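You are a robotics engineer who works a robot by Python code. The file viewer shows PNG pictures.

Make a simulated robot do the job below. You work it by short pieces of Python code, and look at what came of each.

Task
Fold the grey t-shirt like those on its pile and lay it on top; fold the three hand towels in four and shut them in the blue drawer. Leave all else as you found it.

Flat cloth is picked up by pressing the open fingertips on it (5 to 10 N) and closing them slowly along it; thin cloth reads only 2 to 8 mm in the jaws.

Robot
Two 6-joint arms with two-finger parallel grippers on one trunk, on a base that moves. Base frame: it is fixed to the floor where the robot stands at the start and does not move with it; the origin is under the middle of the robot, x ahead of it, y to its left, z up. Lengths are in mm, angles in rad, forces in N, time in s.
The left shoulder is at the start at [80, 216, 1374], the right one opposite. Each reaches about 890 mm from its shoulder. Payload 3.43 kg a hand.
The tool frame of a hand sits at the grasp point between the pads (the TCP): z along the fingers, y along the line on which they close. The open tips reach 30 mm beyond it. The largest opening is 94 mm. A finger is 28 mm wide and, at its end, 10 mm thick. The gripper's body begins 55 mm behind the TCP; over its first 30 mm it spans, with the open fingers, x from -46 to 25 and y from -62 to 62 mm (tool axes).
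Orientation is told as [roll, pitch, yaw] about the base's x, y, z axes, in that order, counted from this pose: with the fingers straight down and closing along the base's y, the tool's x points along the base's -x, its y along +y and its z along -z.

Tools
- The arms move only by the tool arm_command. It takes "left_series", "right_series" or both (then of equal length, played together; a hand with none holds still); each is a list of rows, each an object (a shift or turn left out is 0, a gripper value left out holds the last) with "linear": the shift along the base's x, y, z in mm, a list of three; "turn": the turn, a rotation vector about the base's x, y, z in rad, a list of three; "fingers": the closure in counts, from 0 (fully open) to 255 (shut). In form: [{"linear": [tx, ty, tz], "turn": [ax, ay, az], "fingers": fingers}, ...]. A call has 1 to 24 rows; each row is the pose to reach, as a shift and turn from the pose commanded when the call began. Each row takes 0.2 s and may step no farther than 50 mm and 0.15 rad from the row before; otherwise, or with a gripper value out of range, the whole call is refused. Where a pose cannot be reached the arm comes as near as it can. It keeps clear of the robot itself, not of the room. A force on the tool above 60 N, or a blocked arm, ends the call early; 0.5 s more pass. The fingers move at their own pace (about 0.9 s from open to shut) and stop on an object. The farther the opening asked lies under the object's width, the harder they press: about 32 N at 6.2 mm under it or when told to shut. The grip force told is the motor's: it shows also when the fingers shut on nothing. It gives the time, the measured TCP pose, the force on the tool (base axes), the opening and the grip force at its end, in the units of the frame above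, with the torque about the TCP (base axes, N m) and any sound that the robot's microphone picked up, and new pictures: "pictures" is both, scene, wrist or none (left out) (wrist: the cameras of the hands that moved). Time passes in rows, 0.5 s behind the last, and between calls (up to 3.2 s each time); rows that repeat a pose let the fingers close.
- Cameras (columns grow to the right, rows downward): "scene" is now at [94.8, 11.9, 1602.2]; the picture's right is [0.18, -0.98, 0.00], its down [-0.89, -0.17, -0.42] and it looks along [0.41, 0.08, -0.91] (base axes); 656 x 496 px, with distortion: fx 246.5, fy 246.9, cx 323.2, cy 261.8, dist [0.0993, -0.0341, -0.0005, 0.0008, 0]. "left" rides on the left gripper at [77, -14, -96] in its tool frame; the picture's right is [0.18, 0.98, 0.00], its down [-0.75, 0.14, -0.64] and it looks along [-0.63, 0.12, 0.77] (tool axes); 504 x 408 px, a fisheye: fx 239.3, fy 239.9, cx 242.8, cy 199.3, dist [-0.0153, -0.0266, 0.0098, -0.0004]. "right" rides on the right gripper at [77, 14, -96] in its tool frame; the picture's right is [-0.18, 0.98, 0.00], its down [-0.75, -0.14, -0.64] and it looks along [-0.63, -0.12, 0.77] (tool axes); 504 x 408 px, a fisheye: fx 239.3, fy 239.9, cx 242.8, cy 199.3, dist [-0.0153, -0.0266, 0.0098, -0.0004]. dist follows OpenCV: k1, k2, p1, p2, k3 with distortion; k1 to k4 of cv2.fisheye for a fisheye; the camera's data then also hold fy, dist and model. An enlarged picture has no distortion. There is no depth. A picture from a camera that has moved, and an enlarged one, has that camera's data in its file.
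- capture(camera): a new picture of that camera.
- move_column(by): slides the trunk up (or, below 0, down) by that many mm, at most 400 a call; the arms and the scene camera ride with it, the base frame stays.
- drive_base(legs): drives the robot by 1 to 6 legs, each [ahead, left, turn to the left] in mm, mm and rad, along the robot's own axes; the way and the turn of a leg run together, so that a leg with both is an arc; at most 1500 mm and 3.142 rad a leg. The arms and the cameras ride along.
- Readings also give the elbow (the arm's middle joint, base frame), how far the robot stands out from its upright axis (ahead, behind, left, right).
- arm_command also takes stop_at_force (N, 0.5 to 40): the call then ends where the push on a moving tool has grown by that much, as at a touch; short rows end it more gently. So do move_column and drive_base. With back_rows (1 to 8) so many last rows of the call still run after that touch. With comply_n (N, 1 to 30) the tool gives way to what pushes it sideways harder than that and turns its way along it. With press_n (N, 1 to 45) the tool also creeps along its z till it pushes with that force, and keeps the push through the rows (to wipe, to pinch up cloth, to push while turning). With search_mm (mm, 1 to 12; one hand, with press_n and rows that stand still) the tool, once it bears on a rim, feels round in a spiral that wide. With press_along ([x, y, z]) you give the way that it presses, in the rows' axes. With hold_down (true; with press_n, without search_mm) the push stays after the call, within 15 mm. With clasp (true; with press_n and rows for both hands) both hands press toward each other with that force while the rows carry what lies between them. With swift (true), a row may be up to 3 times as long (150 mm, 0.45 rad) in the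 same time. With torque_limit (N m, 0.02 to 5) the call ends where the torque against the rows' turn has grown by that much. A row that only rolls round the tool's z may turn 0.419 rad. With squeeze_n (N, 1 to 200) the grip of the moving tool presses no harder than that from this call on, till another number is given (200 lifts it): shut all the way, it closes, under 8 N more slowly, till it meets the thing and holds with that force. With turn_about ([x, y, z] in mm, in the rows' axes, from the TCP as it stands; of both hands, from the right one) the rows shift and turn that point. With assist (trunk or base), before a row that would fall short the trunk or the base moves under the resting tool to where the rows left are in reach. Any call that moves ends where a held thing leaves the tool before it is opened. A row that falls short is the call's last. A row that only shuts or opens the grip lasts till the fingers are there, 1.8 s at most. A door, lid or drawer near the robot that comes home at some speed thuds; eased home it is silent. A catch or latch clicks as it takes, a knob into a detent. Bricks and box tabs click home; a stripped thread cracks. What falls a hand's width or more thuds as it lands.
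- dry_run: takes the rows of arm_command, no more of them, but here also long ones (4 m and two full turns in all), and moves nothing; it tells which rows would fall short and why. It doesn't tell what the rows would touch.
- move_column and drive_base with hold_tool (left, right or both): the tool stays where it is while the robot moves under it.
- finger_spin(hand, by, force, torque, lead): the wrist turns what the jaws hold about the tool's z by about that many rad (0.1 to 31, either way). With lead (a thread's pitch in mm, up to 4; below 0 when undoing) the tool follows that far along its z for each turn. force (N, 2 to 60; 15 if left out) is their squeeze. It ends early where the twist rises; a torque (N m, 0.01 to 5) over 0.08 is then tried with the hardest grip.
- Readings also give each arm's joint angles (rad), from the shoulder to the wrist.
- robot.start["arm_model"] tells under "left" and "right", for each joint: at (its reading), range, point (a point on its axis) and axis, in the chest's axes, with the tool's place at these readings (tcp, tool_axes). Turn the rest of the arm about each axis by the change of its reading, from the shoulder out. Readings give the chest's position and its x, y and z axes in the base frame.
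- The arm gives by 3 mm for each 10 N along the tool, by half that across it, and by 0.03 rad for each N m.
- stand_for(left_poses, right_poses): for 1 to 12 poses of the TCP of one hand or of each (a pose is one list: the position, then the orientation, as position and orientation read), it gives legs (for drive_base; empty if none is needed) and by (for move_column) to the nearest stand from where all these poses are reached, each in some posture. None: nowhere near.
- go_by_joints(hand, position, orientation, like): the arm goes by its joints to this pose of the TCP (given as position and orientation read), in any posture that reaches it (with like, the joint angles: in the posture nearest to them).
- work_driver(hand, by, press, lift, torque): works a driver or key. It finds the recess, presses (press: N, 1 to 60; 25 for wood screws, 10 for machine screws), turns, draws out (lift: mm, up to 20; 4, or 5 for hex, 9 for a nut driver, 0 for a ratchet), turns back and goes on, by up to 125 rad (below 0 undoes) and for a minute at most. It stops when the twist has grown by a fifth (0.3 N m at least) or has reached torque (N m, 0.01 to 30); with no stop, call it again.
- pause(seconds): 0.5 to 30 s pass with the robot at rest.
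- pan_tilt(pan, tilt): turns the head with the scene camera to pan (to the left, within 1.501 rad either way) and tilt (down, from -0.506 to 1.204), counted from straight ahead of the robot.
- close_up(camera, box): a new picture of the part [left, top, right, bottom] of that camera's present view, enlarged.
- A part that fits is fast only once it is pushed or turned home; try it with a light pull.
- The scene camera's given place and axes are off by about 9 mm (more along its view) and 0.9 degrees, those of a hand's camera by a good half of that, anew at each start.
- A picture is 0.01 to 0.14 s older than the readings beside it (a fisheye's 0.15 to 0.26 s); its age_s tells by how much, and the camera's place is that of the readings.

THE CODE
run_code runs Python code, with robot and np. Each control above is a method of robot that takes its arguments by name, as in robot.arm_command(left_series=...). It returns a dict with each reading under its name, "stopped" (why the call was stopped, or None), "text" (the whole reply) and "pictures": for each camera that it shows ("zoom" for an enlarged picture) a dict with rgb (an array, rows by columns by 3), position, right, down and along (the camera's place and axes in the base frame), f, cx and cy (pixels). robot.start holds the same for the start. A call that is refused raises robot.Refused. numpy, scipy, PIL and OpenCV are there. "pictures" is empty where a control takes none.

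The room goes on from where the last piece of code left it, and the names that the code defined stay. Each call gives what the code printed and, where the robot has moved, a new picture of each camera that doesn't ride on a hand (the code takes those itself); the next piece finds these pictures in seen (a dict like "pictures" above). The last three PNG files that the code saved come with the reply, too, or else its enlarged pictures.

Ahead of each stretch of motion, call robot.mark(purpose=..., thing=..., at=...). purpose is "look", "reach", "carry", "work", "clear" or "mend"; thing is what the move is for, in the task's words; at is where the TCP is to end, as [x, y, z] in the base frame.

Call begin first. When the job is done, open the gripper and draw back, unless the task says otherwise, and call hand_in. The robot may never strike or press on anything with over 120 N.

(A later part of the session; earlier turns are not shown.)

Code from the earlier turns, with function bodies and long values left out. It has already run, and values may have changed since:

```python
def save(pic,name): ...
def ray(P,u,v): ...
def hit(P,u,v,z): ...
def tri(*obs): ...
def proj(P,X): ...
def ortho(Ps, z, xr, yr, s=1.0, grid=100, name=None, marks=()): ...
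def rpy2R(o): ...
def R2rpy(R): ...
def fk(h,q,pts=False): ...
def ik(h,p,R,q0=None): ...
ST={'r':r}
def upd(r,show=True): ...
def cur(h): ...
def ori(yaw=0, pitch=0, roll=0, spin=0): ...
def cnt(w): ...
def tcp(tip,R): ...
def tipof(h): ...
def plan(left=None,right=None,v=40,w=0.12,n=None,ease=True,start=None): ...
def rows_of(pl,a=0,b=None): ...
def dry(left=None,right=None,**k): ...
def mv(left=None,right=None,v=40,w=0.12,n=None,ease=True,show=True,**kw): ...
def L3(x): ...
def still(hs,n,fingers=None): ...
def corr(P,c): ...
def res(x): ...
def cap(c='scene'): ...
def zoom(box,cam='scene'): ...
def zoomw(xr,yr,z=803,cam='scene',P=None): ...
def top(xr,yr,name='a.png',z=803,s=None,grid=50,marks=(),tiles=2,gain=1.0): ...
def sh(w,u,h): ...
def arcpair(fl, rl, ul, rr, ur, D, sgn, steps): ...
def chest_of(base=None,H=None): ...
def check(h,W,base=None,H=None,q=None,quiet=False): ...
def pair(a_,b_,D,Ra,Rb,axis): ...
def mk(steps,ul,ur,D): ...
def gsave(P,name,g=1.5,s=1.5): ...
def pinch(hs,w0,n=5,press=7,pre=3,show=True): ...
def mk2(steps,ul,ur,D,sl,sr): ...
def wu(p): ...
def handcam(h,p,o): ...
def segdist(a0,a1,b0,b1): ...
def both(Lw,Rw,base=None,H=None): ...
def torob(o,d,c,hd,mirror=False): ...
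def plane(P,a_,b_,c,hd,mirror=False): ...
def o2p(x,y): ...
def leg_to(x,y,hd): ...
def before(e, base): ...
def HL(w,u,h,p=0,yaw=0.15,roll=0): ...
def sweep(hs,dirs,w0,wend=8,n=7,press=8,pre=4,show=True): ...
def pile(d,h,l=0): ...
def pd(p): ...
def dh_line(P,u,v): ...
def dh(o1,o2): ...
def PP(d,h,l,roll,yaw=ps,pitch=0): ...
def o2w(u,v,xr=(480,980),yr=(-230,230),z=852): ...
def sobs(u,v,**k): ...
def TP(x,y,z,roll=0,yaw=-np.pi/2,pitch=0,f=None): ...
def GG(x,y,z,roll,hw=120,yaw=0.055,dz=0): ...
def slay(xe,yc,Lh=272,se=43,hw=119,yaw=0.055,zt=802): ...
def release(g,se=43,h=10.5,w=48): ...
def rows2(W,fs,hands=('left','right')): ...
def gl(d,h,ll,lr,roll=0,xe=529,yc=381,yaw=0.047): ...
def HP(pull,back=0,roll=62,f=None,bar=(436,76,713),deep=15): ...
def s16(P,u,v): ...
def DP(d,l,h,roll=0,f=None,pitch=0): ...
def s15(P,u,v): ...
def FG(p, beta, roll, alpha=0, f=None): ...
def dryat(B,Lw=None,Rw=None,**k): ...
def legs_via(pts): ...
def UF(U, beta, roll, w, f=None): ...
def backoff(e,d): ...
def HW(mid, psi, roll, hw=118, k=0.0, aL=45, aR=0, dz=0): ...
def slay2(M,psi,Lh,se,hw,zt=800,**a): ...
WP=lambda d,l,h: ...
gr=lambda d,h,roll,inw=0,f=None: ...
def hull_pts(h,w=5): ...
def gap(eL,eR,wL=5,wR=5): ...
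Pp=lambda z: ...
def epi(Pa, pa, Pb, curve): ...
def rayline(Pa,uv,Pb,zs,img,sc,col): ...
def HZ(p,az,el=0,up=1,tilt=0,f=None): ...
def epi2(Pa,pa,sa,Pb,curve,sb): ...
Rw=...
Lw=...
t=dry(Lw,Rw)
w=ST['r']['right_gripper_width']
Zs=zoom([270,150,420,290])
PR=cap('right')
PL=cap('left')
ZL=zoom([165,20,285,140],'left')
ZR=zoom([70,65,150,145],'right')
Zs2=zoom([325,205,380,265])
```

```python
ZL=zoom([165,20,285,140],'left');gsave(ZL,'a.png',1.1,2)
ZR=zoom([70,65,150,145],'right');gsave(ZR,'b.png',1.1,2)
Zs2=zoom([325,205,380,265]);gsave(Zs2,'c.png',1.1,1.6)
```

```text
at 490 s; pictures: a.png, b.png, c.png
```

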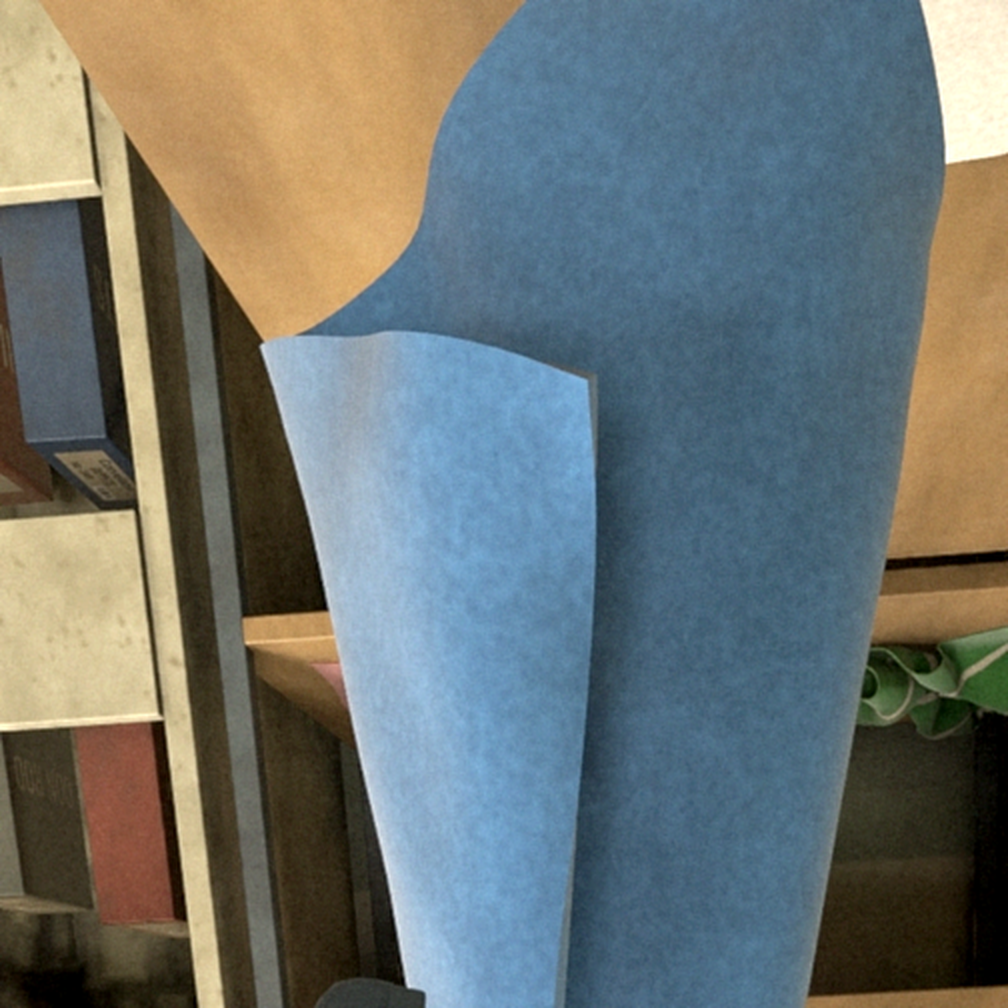

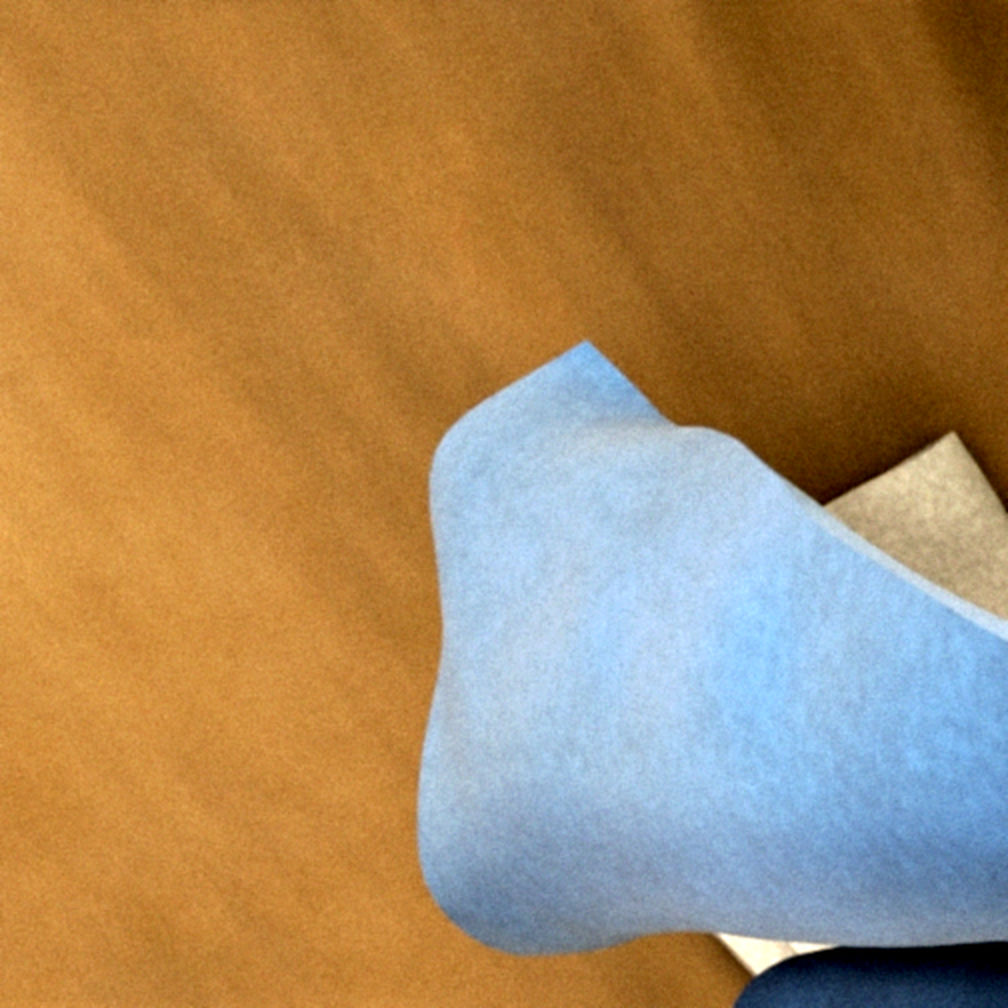

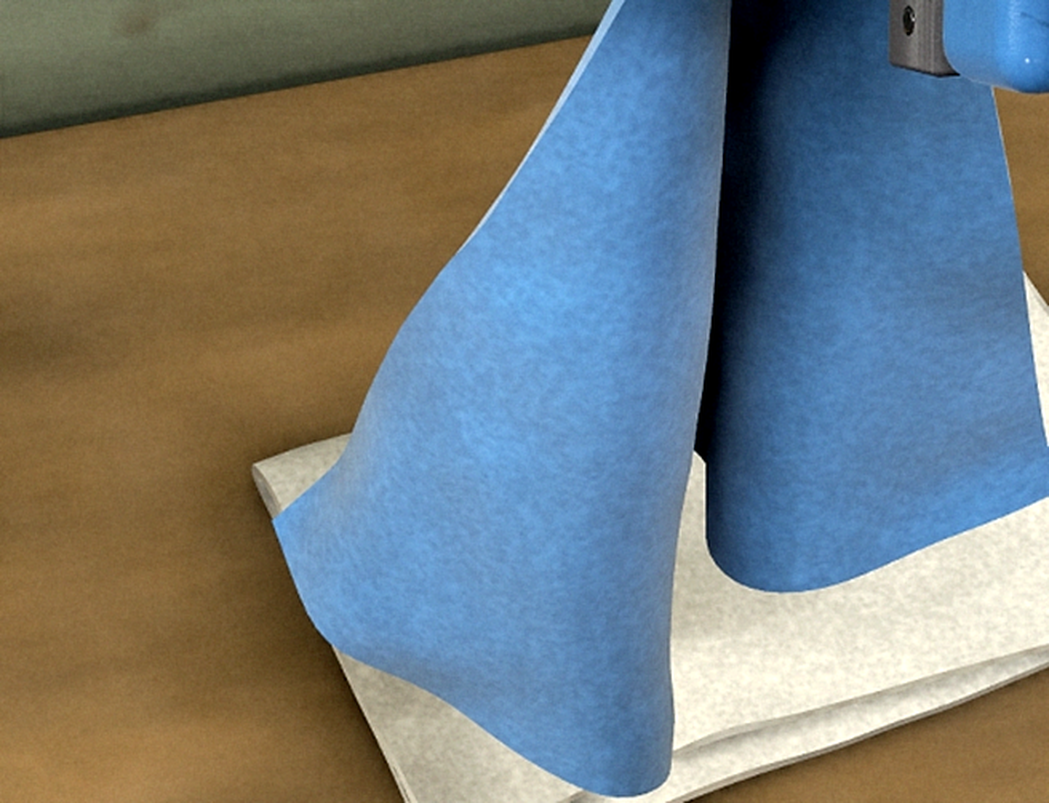

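```python
Rc_,res=tri(s16(Zs2,273,520),(ZR,586/2,341/2),(ZL,593/2,377/2));print(Rc_,res,np.linalg.norm(Rc_-tipof('right')))
low=[(593,377),(520,353),(450,335),(390,330),(330,336),(262,345)]
upe=[(593,377),(596,480),(593,620),(582,780),(568,950),(562,1005)]
for p in [(288,560),(305,605),(332,645),(400,680),(480,725)]: print('low',epi2(Zs2,p,1.6,ZL,low,2))
for p in [(305,492),(340,462),(375,378),(440,275)]: print('up',epi2(Zs2,p,1.6,ZL,upe,2))
```

```text
[ 914.3 -597.2 1003.7] [0.8, 1.8, 1.2] 282.63508261353746
low (array([ 904.9, -598.8,  999.7]), 0.0, array([528., 356.]))
low (array([ 893.6, -601.3,  995.4]), 0.0, array([460., 338.]))
low (array([ 883.1, -606.5,  991.5]), 0.0, array([400., 331.]))
low (array([ 874.3, -623. ,  983.8]), 0.0, array([365., 332.]))
low (array([ 862.4, -642.2,  975.3]), 0.0, array([321., 337.]))
up (array([ 915. , -604.4, 1015.2]), 0.0, array([596., 472.]))
up (array([ 913.5, -612.3, 1029.8]), 0.0, array([594., 581.]))
up (array([ 907.2, -616.8, 1075.6]), 0.0, array([576., 856.]))
up (array([ 906.6, -630. , 1105.4]), 5.5, array([ 562., 1003.]))
at 490 s; pictures: none, as the robot has not moved
```

```python
Rw=[FG([938,-700,1298],0.8,50,-8)]
Lw=[HZ([892,-535,1024],-1.72,10,-1,0,44)]
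both(Lw,Rw);t=dry(Lw,Rw,v=25,w=0.075)
print(check('left',[HZ([872,-660,1040],-1.72,10,-1,0,44)]))
if 'every row' in t:
    robot.mark(purpose='reach',thing='second corner of the blue hand towel',at=[875,-630,1035])
    r=mv(Lw,Rw,v=25,w=0.075)
```

```text
err 0.0 1.5 [ 0.08  0.36  0.69  1.69 -1.72 -2.08] [ 0.21  0.53  2.01  0.98 -2.01  1.03] gap 431 elb z 1173 1205
14 rows: every row is in reach
left [876.4, -630.8, 1034.8] err 0.0 [-0.22  0.35  0.    0.76  1.83 -1.45 -2.06] elbow [ 656. -332. 1172.] wrist [ 906. -431.  999.]
[(array([-0.221,  0.355,  0.   ,  0.761,  1.83 , -1.445, -2.062]), np.float64(2.3022444335820677e-12))]
t=494.1 stop=None base=[392.7, -467.4, -0.158] chest=[394.4, -472.3, 1498.6]
 left: p=[896.9, -505.5, 1018.7] o=[-3.121, -1.393, 1.395] F=[-1.3, 2.4, 3.7] w=43.8 g=0.1 q=[0.08, 0.37, 0.0, 0.675, 1.688, -1.723, -2.077]
 right: p=[925.8, -718.8, 1316.9] o=[0.88, 0.092, -0.663] F=[0.0, -0.8, -0.9] w=3.0 g=32.1 q=[0.204, 0.538, 0.0, 2.002, 0.986, -2.012, 1.033]
 left joints allow a turn about the tool's z of: [0.873, -5.061]
 right joints allow a turn about the tool's z of: [1.92, -4.014]
 stops so far: 1
at 494 s; pictures: scene
```

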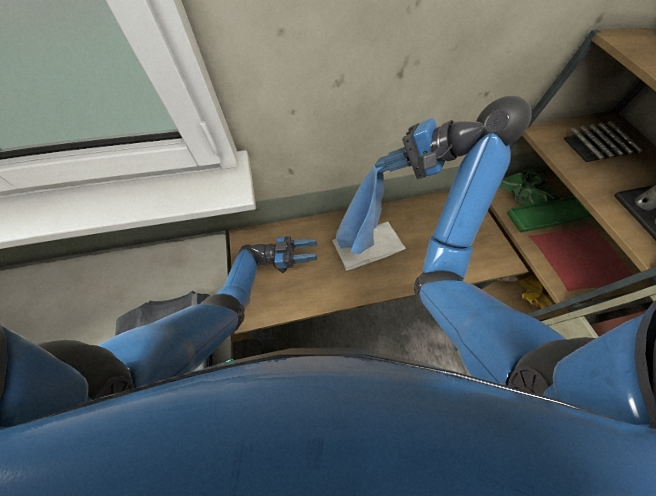

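```python
PR=cap('right');gsave(PR,'b.png',1.1,2);PL=cap('left');gsave(PL,'c.png',1.1,2)
Zs=zoom([280,170,420,290]);gsave(Zs,'a.png',1.1,1.6)
```

```text
at 498 s; pictures: b.png, c.png, a.png
```

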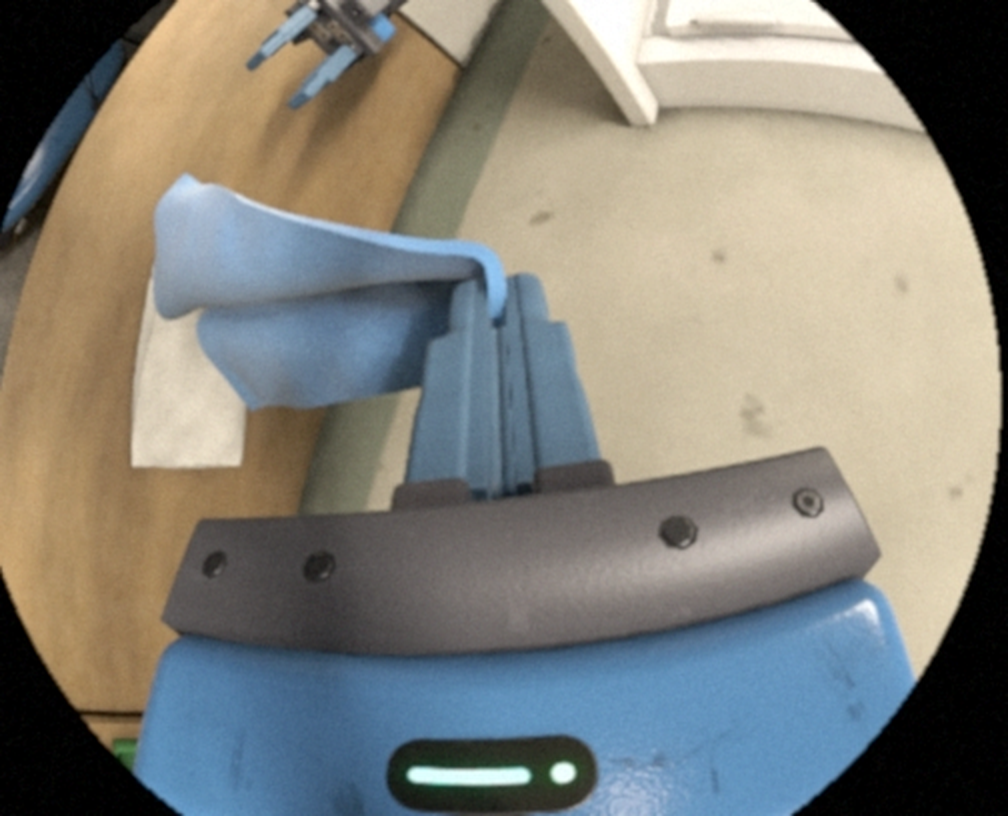

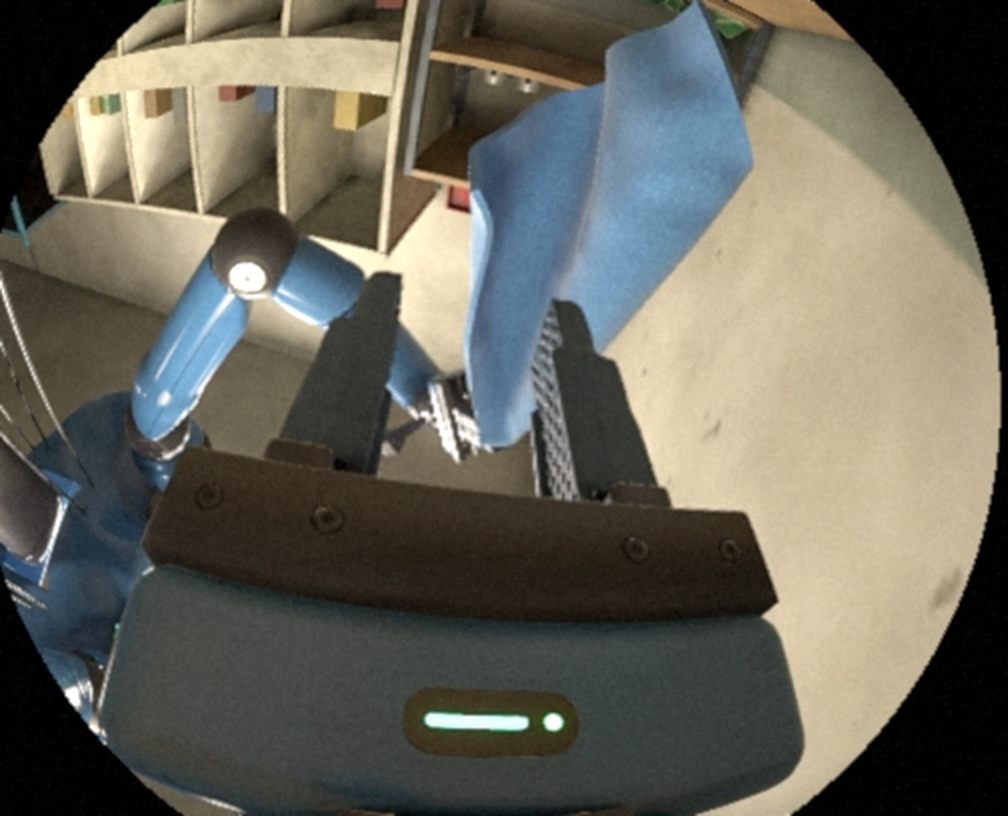

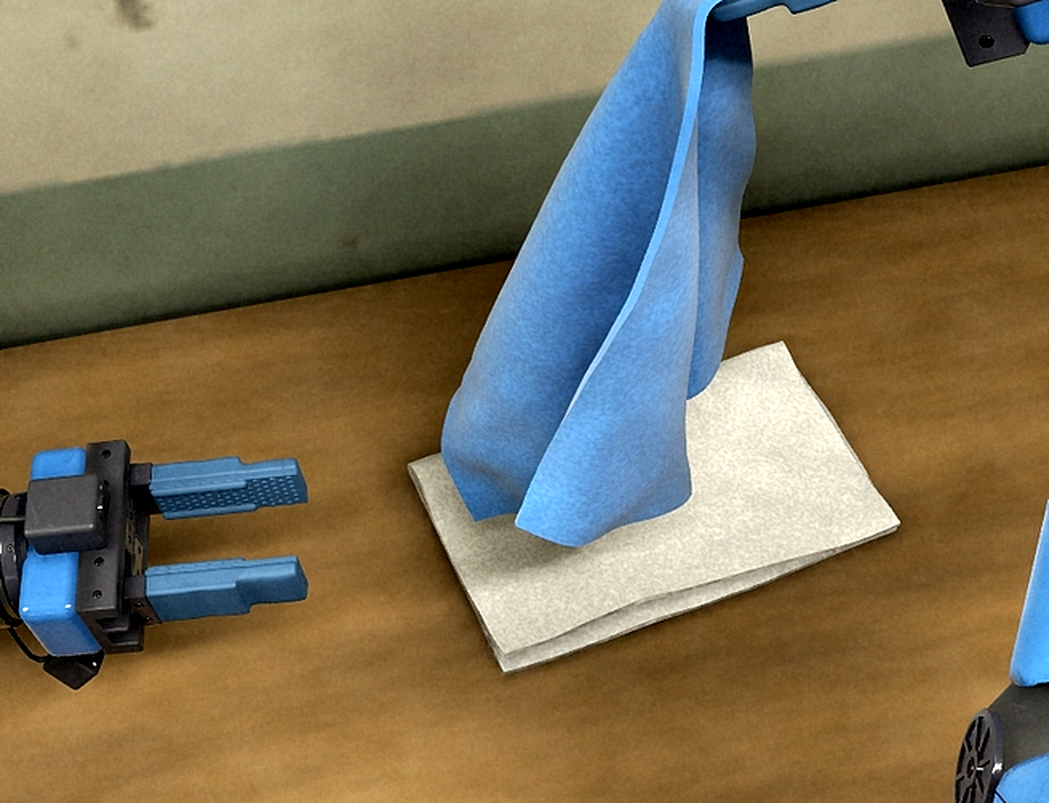

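```python
ZL=zoom([200,55,290,145],'left');gsave(ZL,'a.png',1.1,2)
Zs2=zoom([325,205,385,265]);gsave(Zs2,'c.png',1.1,1.6)
```

```text
at 500 s; pictures: a.png, c.png
```

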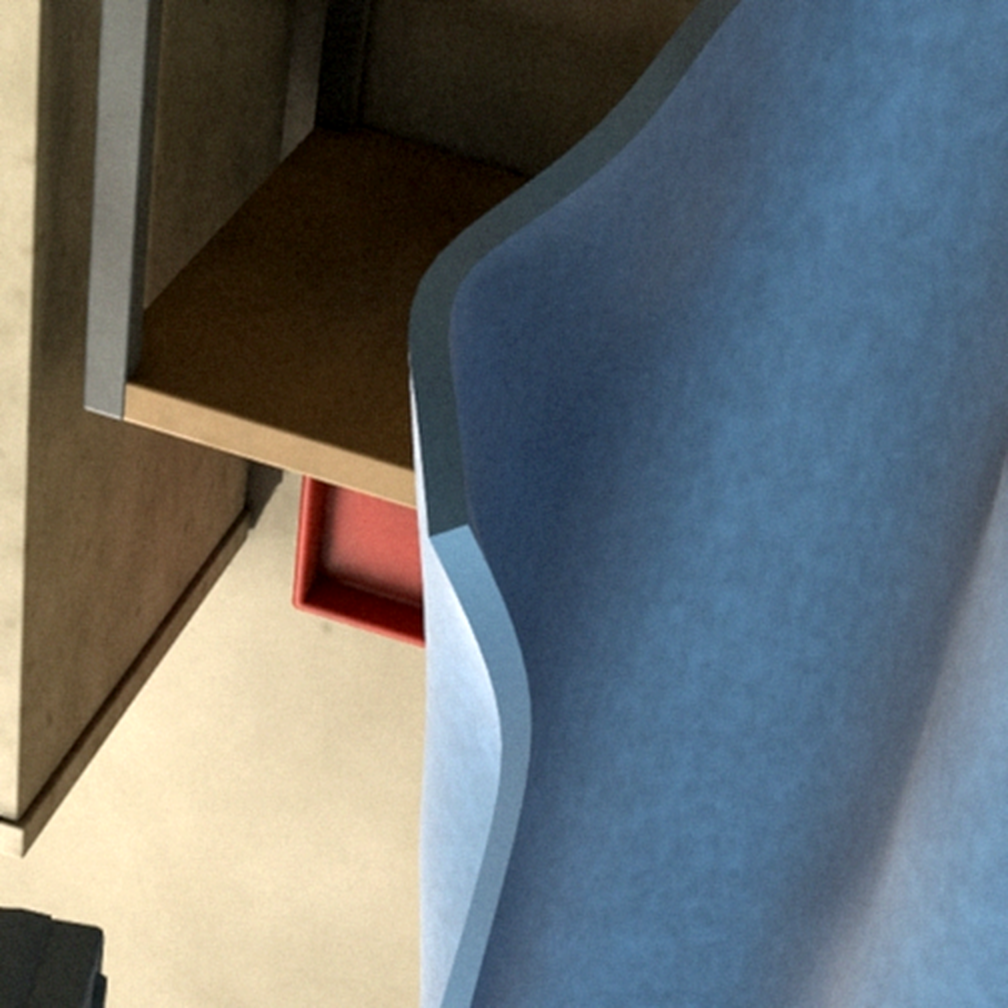

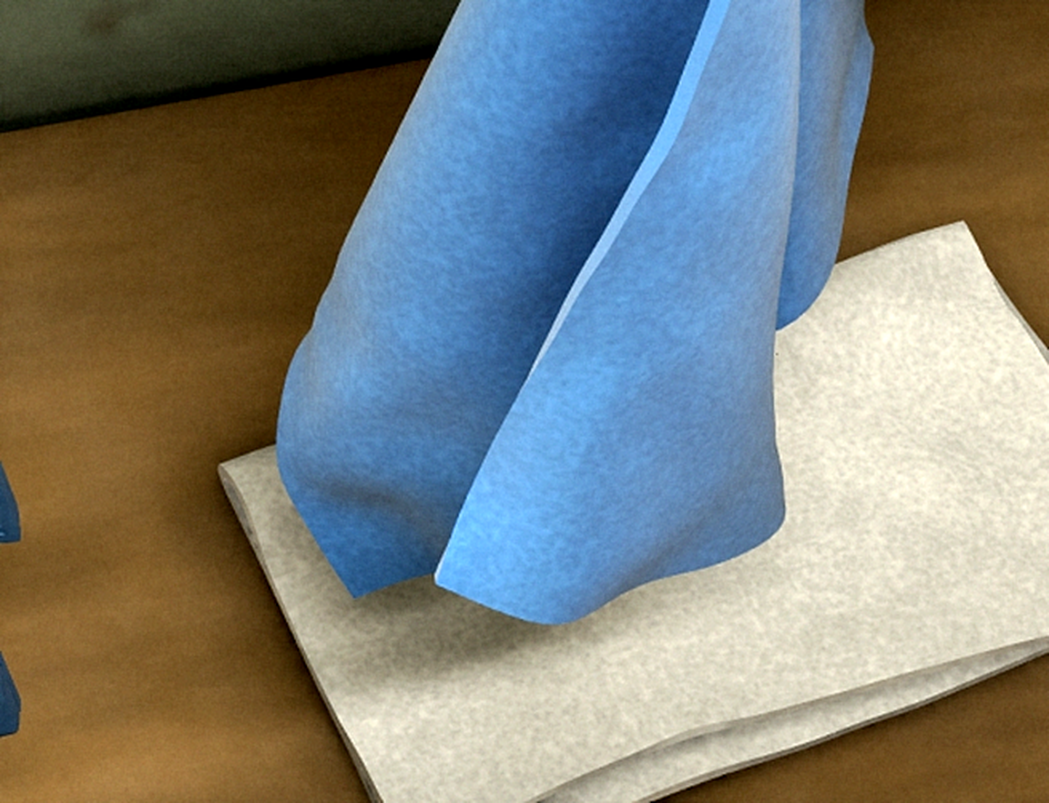

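```python
Rc_,res=tri(s16(Zs2,436,579),(ZL,450/2,530/2));print(Rc_,res,np.linalg.norm(Rc_-tipof('right')))
low=[(450,530),(440,420),(432,320),(460,265),(540,205),(620,135),(720,10)]
upe=[(450,530),(490,600),(514,700),(508,800),(485,900),(460,1005)]
for p in [(490,607),(545,622),(600,600)]: print('low',epi2(Zs2,p,1.6,ZL,low,2))
for p in [(455,525),(480,465),(520,390)]: print('up',epi2(Zs2,p,1.6,ZL,upe,2))
az=-1.8;el=17
d=np.array([np.cos(az)*np.cos(np.radians(el)),np.sin(az)*np.cos(np.radians(el)),np.sin(np.radians(el))])
G3=HZ(Rc_+27*d,az,el,-1,0,44)
W=[backoff(G3,60),backoff(G3,25),G3];check('left',W);t=dry(W)
if 'every row' in t and max(res)<3:
    robot.mark(purpose='reach',thing='second corner of the blue hand towel',at=L3(G3[0]))
    r=mv(W,v=24)
    Zs=zoom([315,205,385,265]);gsave(Zs,'a.png',1.1,1.6)
    ZL=zoom([160,70,320,230],'left');gsave(ZL,'b.png',1.2,2)
```

```text
[ 876.  -637.4 1028.4] [0.0, 0.0] 283.53591646580765
low (array([ 870.5, -650.6, 1020.2]), 0.0, array([437., 386.]))
low (array([ 868.1, -664.6, 1014.1]), 0.6, array([455., 274.]))
low (array([ 865.5, -676.7, 1024.8]), 0.0, array([432., 325.]))
up (array([ 883. , -642.4, 1041.1]), 0.0, array([499., 639.]))
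up (array([ 887.3, -647.6, 1060.3]), 0.0, array([509., 778.]))
up (array([ 887.3, -653.7, 1091.1]), 0.0, array([471., 959.]))
left [889.7, -578.7, 1010.0] err 14.8 [-0.1   0.58  0.    0.22  1.8  -1.7  -2.33] elbow [ 728. -331. 1215.] wrist [ 922. -382.  966.]
left [882.1, -611.3, 1020.2] err 10.3 [-0.18  0.59  0.    0.22  1.86 -1.66 -2.33] elbow [ 726. -349. 1218.] wrist [ 918. -416.  971.]
left [876.7, -634.6, 1027.5] err 7.8 [-0.23  0.6   0.    0.22  1.89 -1.63 -2.33] elbow [ 724. -362. 1220.] wrist [ 915. -440.  976.]
5 rows: left hand would fall short: row 2, 3, 4, 5 (row 2: the arm is stretched; short by 19.0 mm and 0.035 rad; the last pose is in reach with the trunk moved by -100.0 mm; with assist the robot looks for a place from which the rows are in reach)
at 500 s; pictures: scene
```

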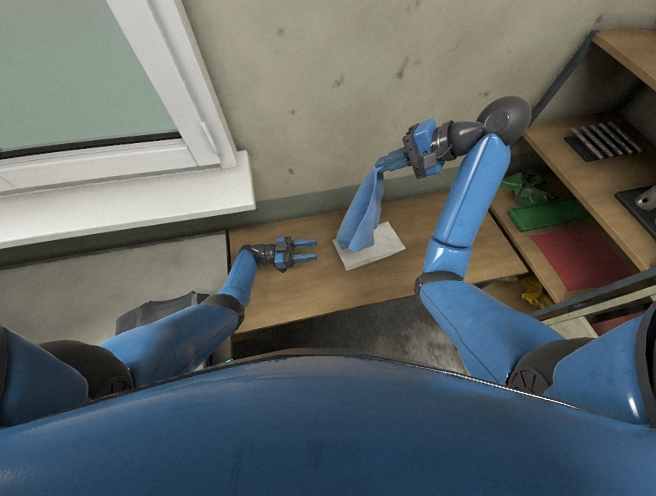

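```python
az=-1.76;el=7;nn=np.array([.915,-.17,-.37])
d=np.array([np.cos(az)*np.cos(np.radians(el)),np.sin(az)*np.cos(np.radians(el)),np.sin(np.radians(el))])
tl=max((-17,17),key=lambda a:abs(HZ([0,0,0],az,el,-1,a)[1][:,1]@nn))
G3=HZ(Rc_+26*d+[2,0,3],az,el,-1,tl,44)
W=[backoff(G3,60),backoff(G3,25),G3];check('left',W);t=dry(W)
if 'every row' in t:
    robot.mark(purpose='reach',thing='second corner of the blue hand towel',at=L3(G3[0]))
    r=mv(W,v=24)
    Zs=zoom([315,205,385,265]);gsave(Zs,'a.png',1.1,1.6)
    ZL=zoom([160,70,320,230],'left');gsave(ZL,'b.png',1.2,2)
```

```text
left [889.9, -575.0, 1023.6] err 0.0 [-0.08  0.37  0.    0.73  1.7  -1.58 -1.74] elbow [ 669. -312. 1175.] wrist [ 928. -375.  999.]
left [883.4, -609.1, 1027.9] err 0.0 [-0.16  0.38  0.    0.74  1.74 -1.51 -1.74] elbow [ 666. -325. 1175.] wrist [ 922. -409. 1003.]
left [878.7, -633.5, 1030.9] err 0.0 [-0.22  0.38  0.    0.74  1.76 -1.46 -1.74] elbow [ 666. -335. 1177.] wrist [ 917. -434. 1006.]
6 rows: every row is in reach
t=501.4 stop=None base=[392.7, -467.4, -0.158] chest=[394.6, -472.5, 1498.6]
 left: p=[878.8, -633.6, 1030.6] o=[-1.981, -1.255, 0.206] F=[-0.2, 1.2, 3.3] w=43.8 g=0.2 q=[-0.216, 0.379, 0.0, 0.747, 1.766, -1.454, -1.749]
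 right: p=[926.1, -719.0, 1316.9] o=[0.88, 0.093, -0.661] F=[0.0, -0.7, -0.9] w=3.0 g=32.0 q=[0.204, 0.538, 0.0, 2.002, 0.986, -2.012, 1.033]
 left joints allow a turn about the tool's z of: [1.222, -4.712]
 stops so far: 1
at 501 s; pictures: scene, a.png, b.png
```

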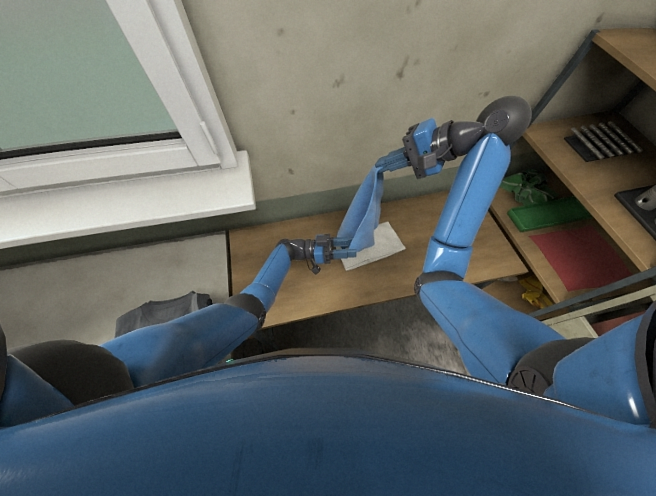

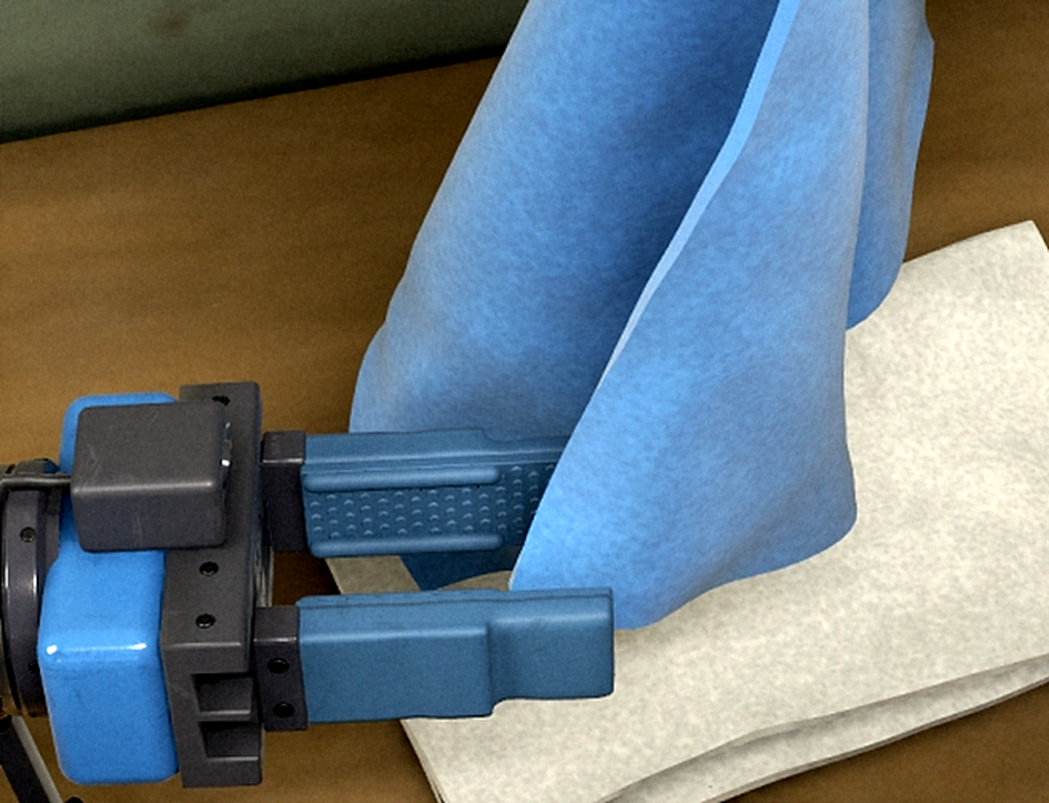

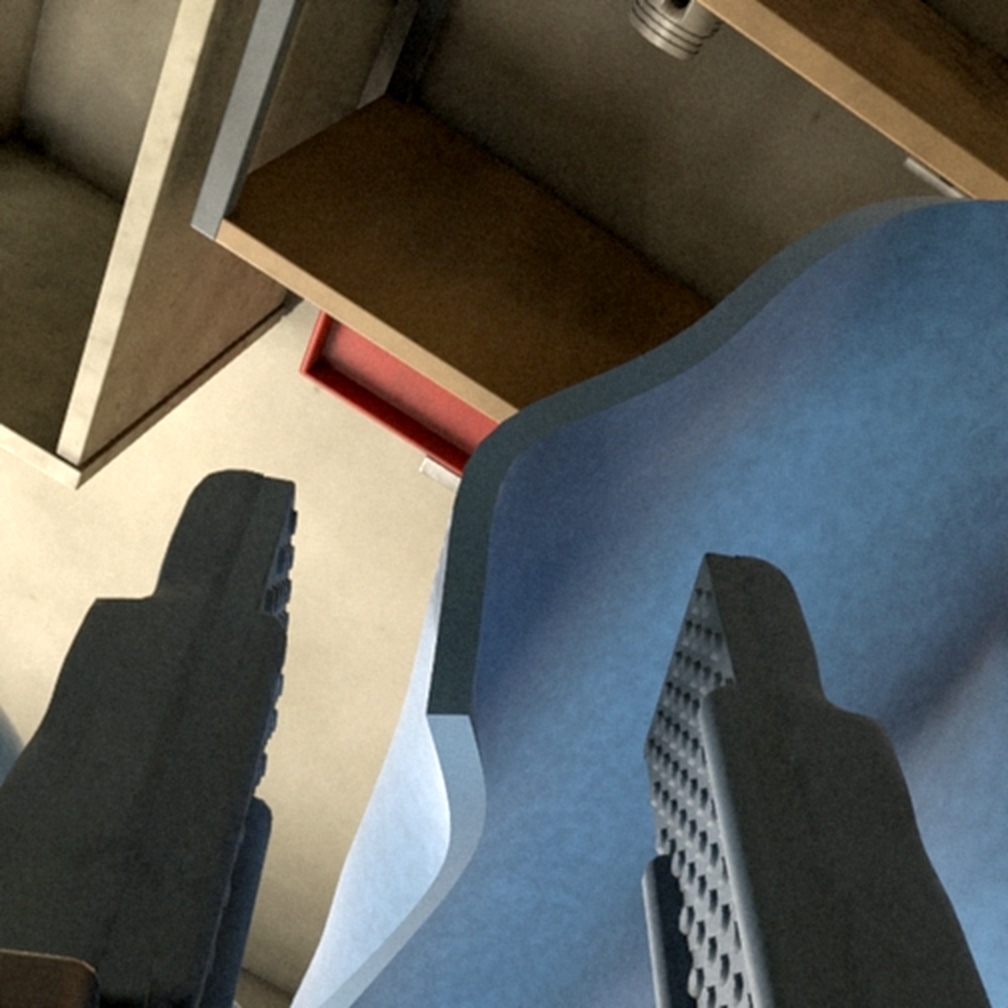

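```python
upd(robot.arm_command(**still(['left'],1,255)))
Rw=[FG([905,-665,1275],0.45,48,-5),FG([868,-620,1230],0.15,45,-8),FG([836,-580,1170],-0.03,42,-24),FG([822,-560,1115],-0.1,40,-38)]
Lw=[FG([875,-535,1045],-0.2,20,90),FG([872,-405,1072],-0.15,28,70),FG([858,-322,1100],-0.1,36,48),FG([849,-292,1115],-0.1,40,33)]
print([round(float(np.linalg.norm((a[0]+30*a[1][:,2])-(b[0]+30*b[1][:,2])))) for a,b in zip(Lw,Rw)],np.linalg.norm(tipof('left')-tipof('right')))
both(Lw,Rw);t=dry(Lw,Rw)
w=ST['r']['left_gripper_width']
if 'every row' in t and 1.5<w<3.6:
    robot.mark(purpose='work',thing='blue hand towel',at=L3(Rw[-1][0]))
    r=mv(Lw,Rw,v=30,w=0.11)
    Zs=zoom([220,170,400,310]);gsave(Zs,'a.png',1.1,1.6)
    PR=cap('right');gsave(PR,'b.png',1.1,2);PL=cap('left');gsave(PL,'c.png',1.1,2)
```

```text
t=502.3 stop=None base=[392.7, -467.4, -0.158] chest=[394.5, -472.4, 1498.6]
 left: p=[878.6, -634.0, 1030.6] o=[-1.979, -1.255, 0.204] F=[-0.9, 1.3, 4.0] w=3.0 g=31.6 q=[-0.216, 0.379, 0.0, 0.747, 1.766, -1.452, -1.747]
 right: p=[925.9, -718.9, 1316.9] o=[0.88, 0.092, -0.663] F=[0.1, -0.7, -0.9] w=3.0 g=31.6 q=[0.204, 0.538, 0.0, 2.002, 0.986, -2.012, 1.033]
 left_mean force: [-0.64, 1.14, 3.99]
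 right_mean force: [0.07, -0.75, -0.89]
 left joints allow a turn about the tool's z of: [1.222, -4.712]
 stops so far: 1
[266, 267, 268, 269] 274.04175268908267
err 0.0 0.0 [ 0.08  0.22  1.12  1.54 -1.69 -2.15] [ 0.03  0.31  2.36  0.58 -1.93  1.31] gap 388 elb z 1153 1165
err 0.0 0.0 [ 0.41  0.04  1.66  1.29 -1.83 -2.03] [-0.24  0.11  2.49  0.2  -1.81  1.57] gap 382 elb z 1138 1142
err 0.0 0.0 [ 0.61 -0.1   2.08  1.06 -1.84 -2.02] [-0.26 -0.11  2.45  0.33 -1.57  1.68] gap 376 elb z 1135 1134
err 0.0 0.0 [ 0.64 -0.2   2.3   0.87 -1.77 -2.03] [-0.18 -0.23  2.3   0.6  -1.35  1.54] gap 374 elb z 1136 1137
17 rows: every row is in reach
t=507.4 stop=None base=[392.7, -467.4, -0.158] chest=[394.4, -472.2, 1498.6]
 left: p=[834.5, -272.9, 1133.0] o=[0.787, -0.431, -2.061] F=[0.7, 1.8, 2.7] w=3.0 g=32.1 q=[0.649, -0.199, 0.0, 2.3, 0.874, -1.768, -2.035]
 right: p=[804.8, -577.3, 1133.8] o=[0.818, 0.494, -1.208] F=[-0.6, -1.7, -0.2] w=3.0 g=32.1 q=[-0.182, -0.23, 0.0, 2.302, 0.599, -1.349, 1.538]
 left joints allow a turn about the tool's z of: [0.873, -4.887]
 right joints allow a turn about the tool's z of: [1.396, -4.538]
 stops so far: 1
at 509 s; pictures: scene, a.png, b.png, c.png
```

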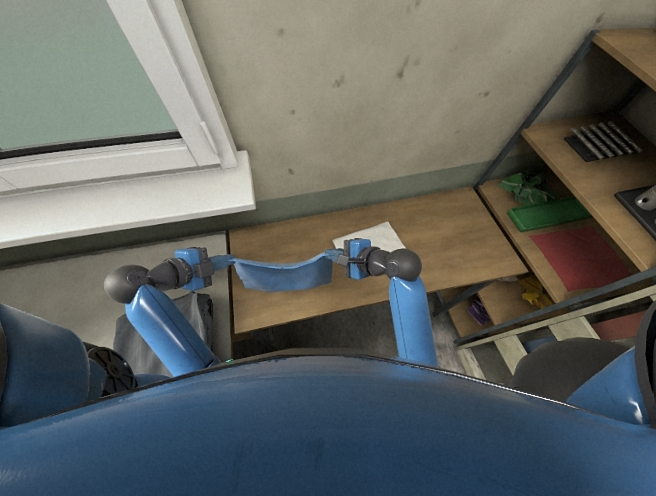

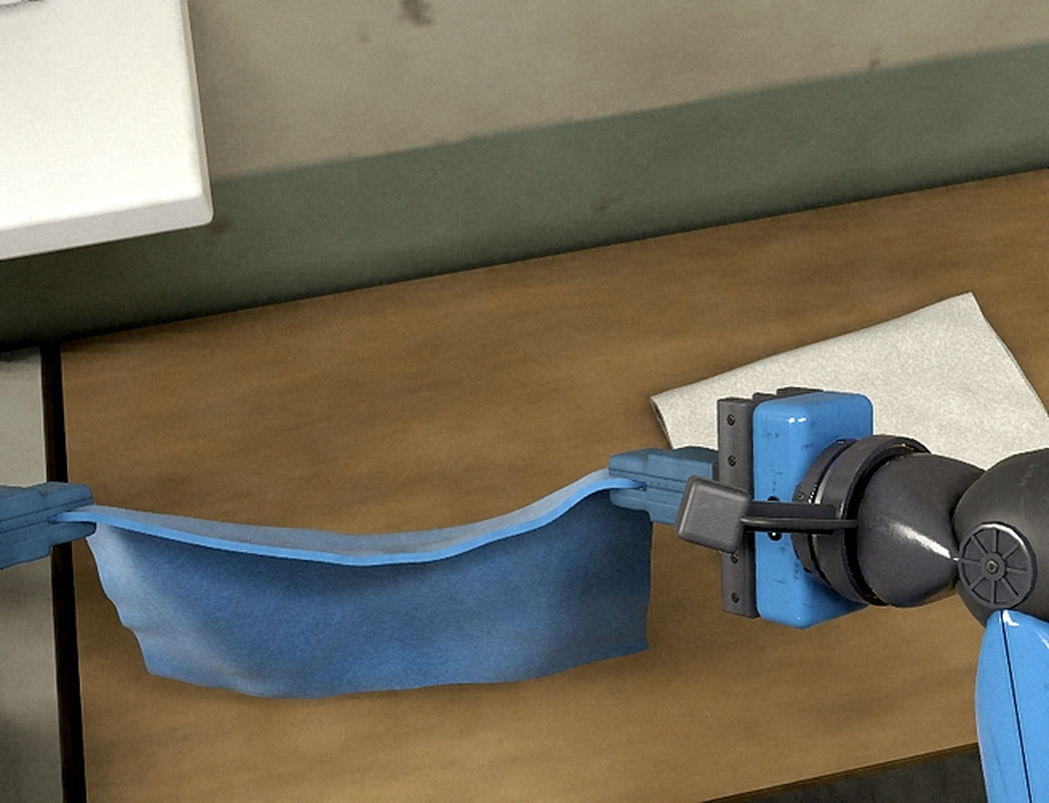

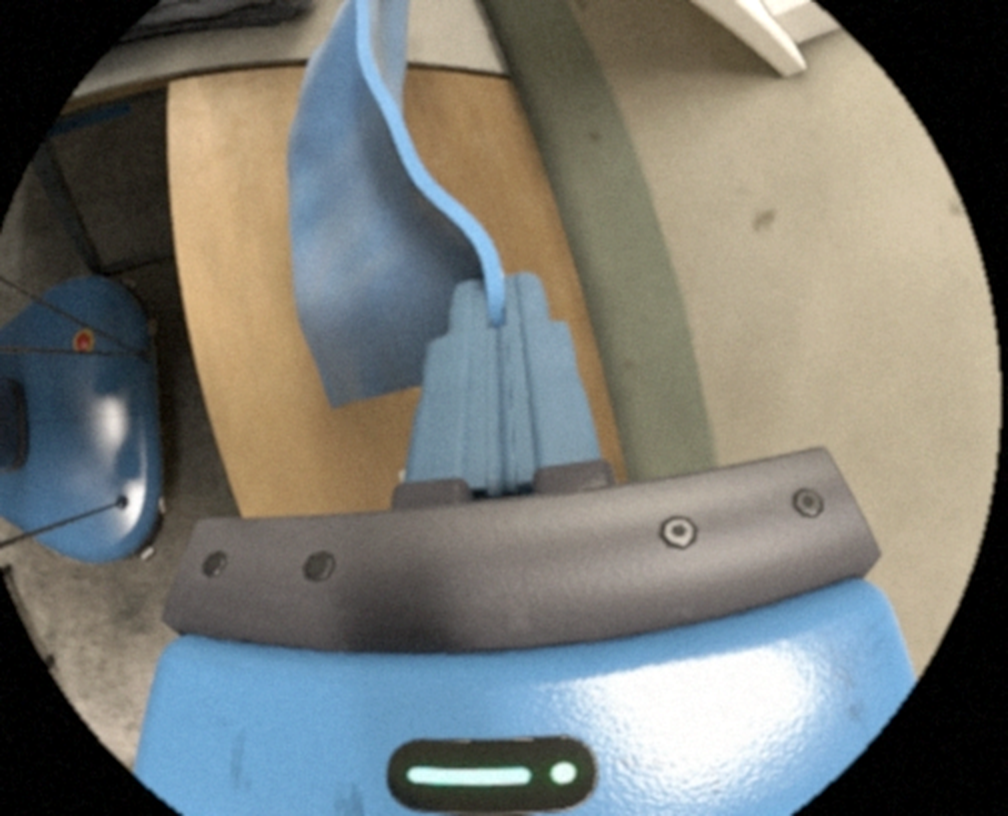

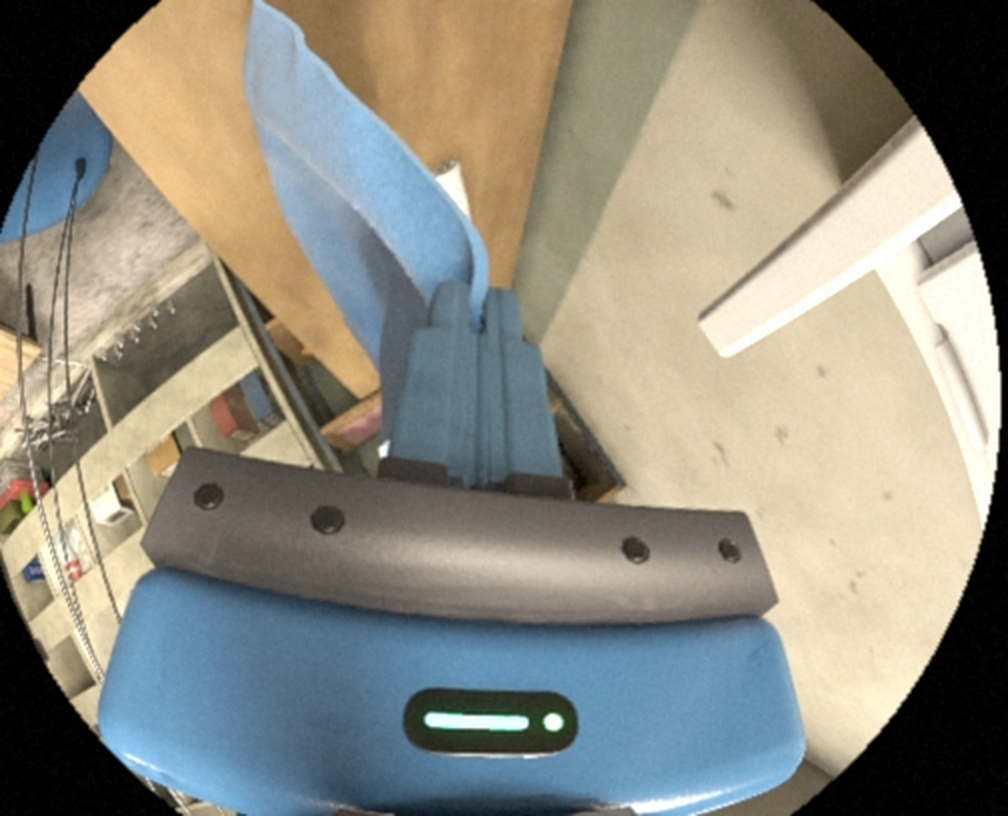

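```python
Zs=zoom([225,235,345,305]);gsave(Zs,'a.png',1.1,1.6)
PR=cap('right');gsave(PR,'b.png',1.1,2);PL=cap('left');gsave(PL,'c.png',1.1,2)
```

```text
at 509 s; pictures: a.png, b.png, c.png
```

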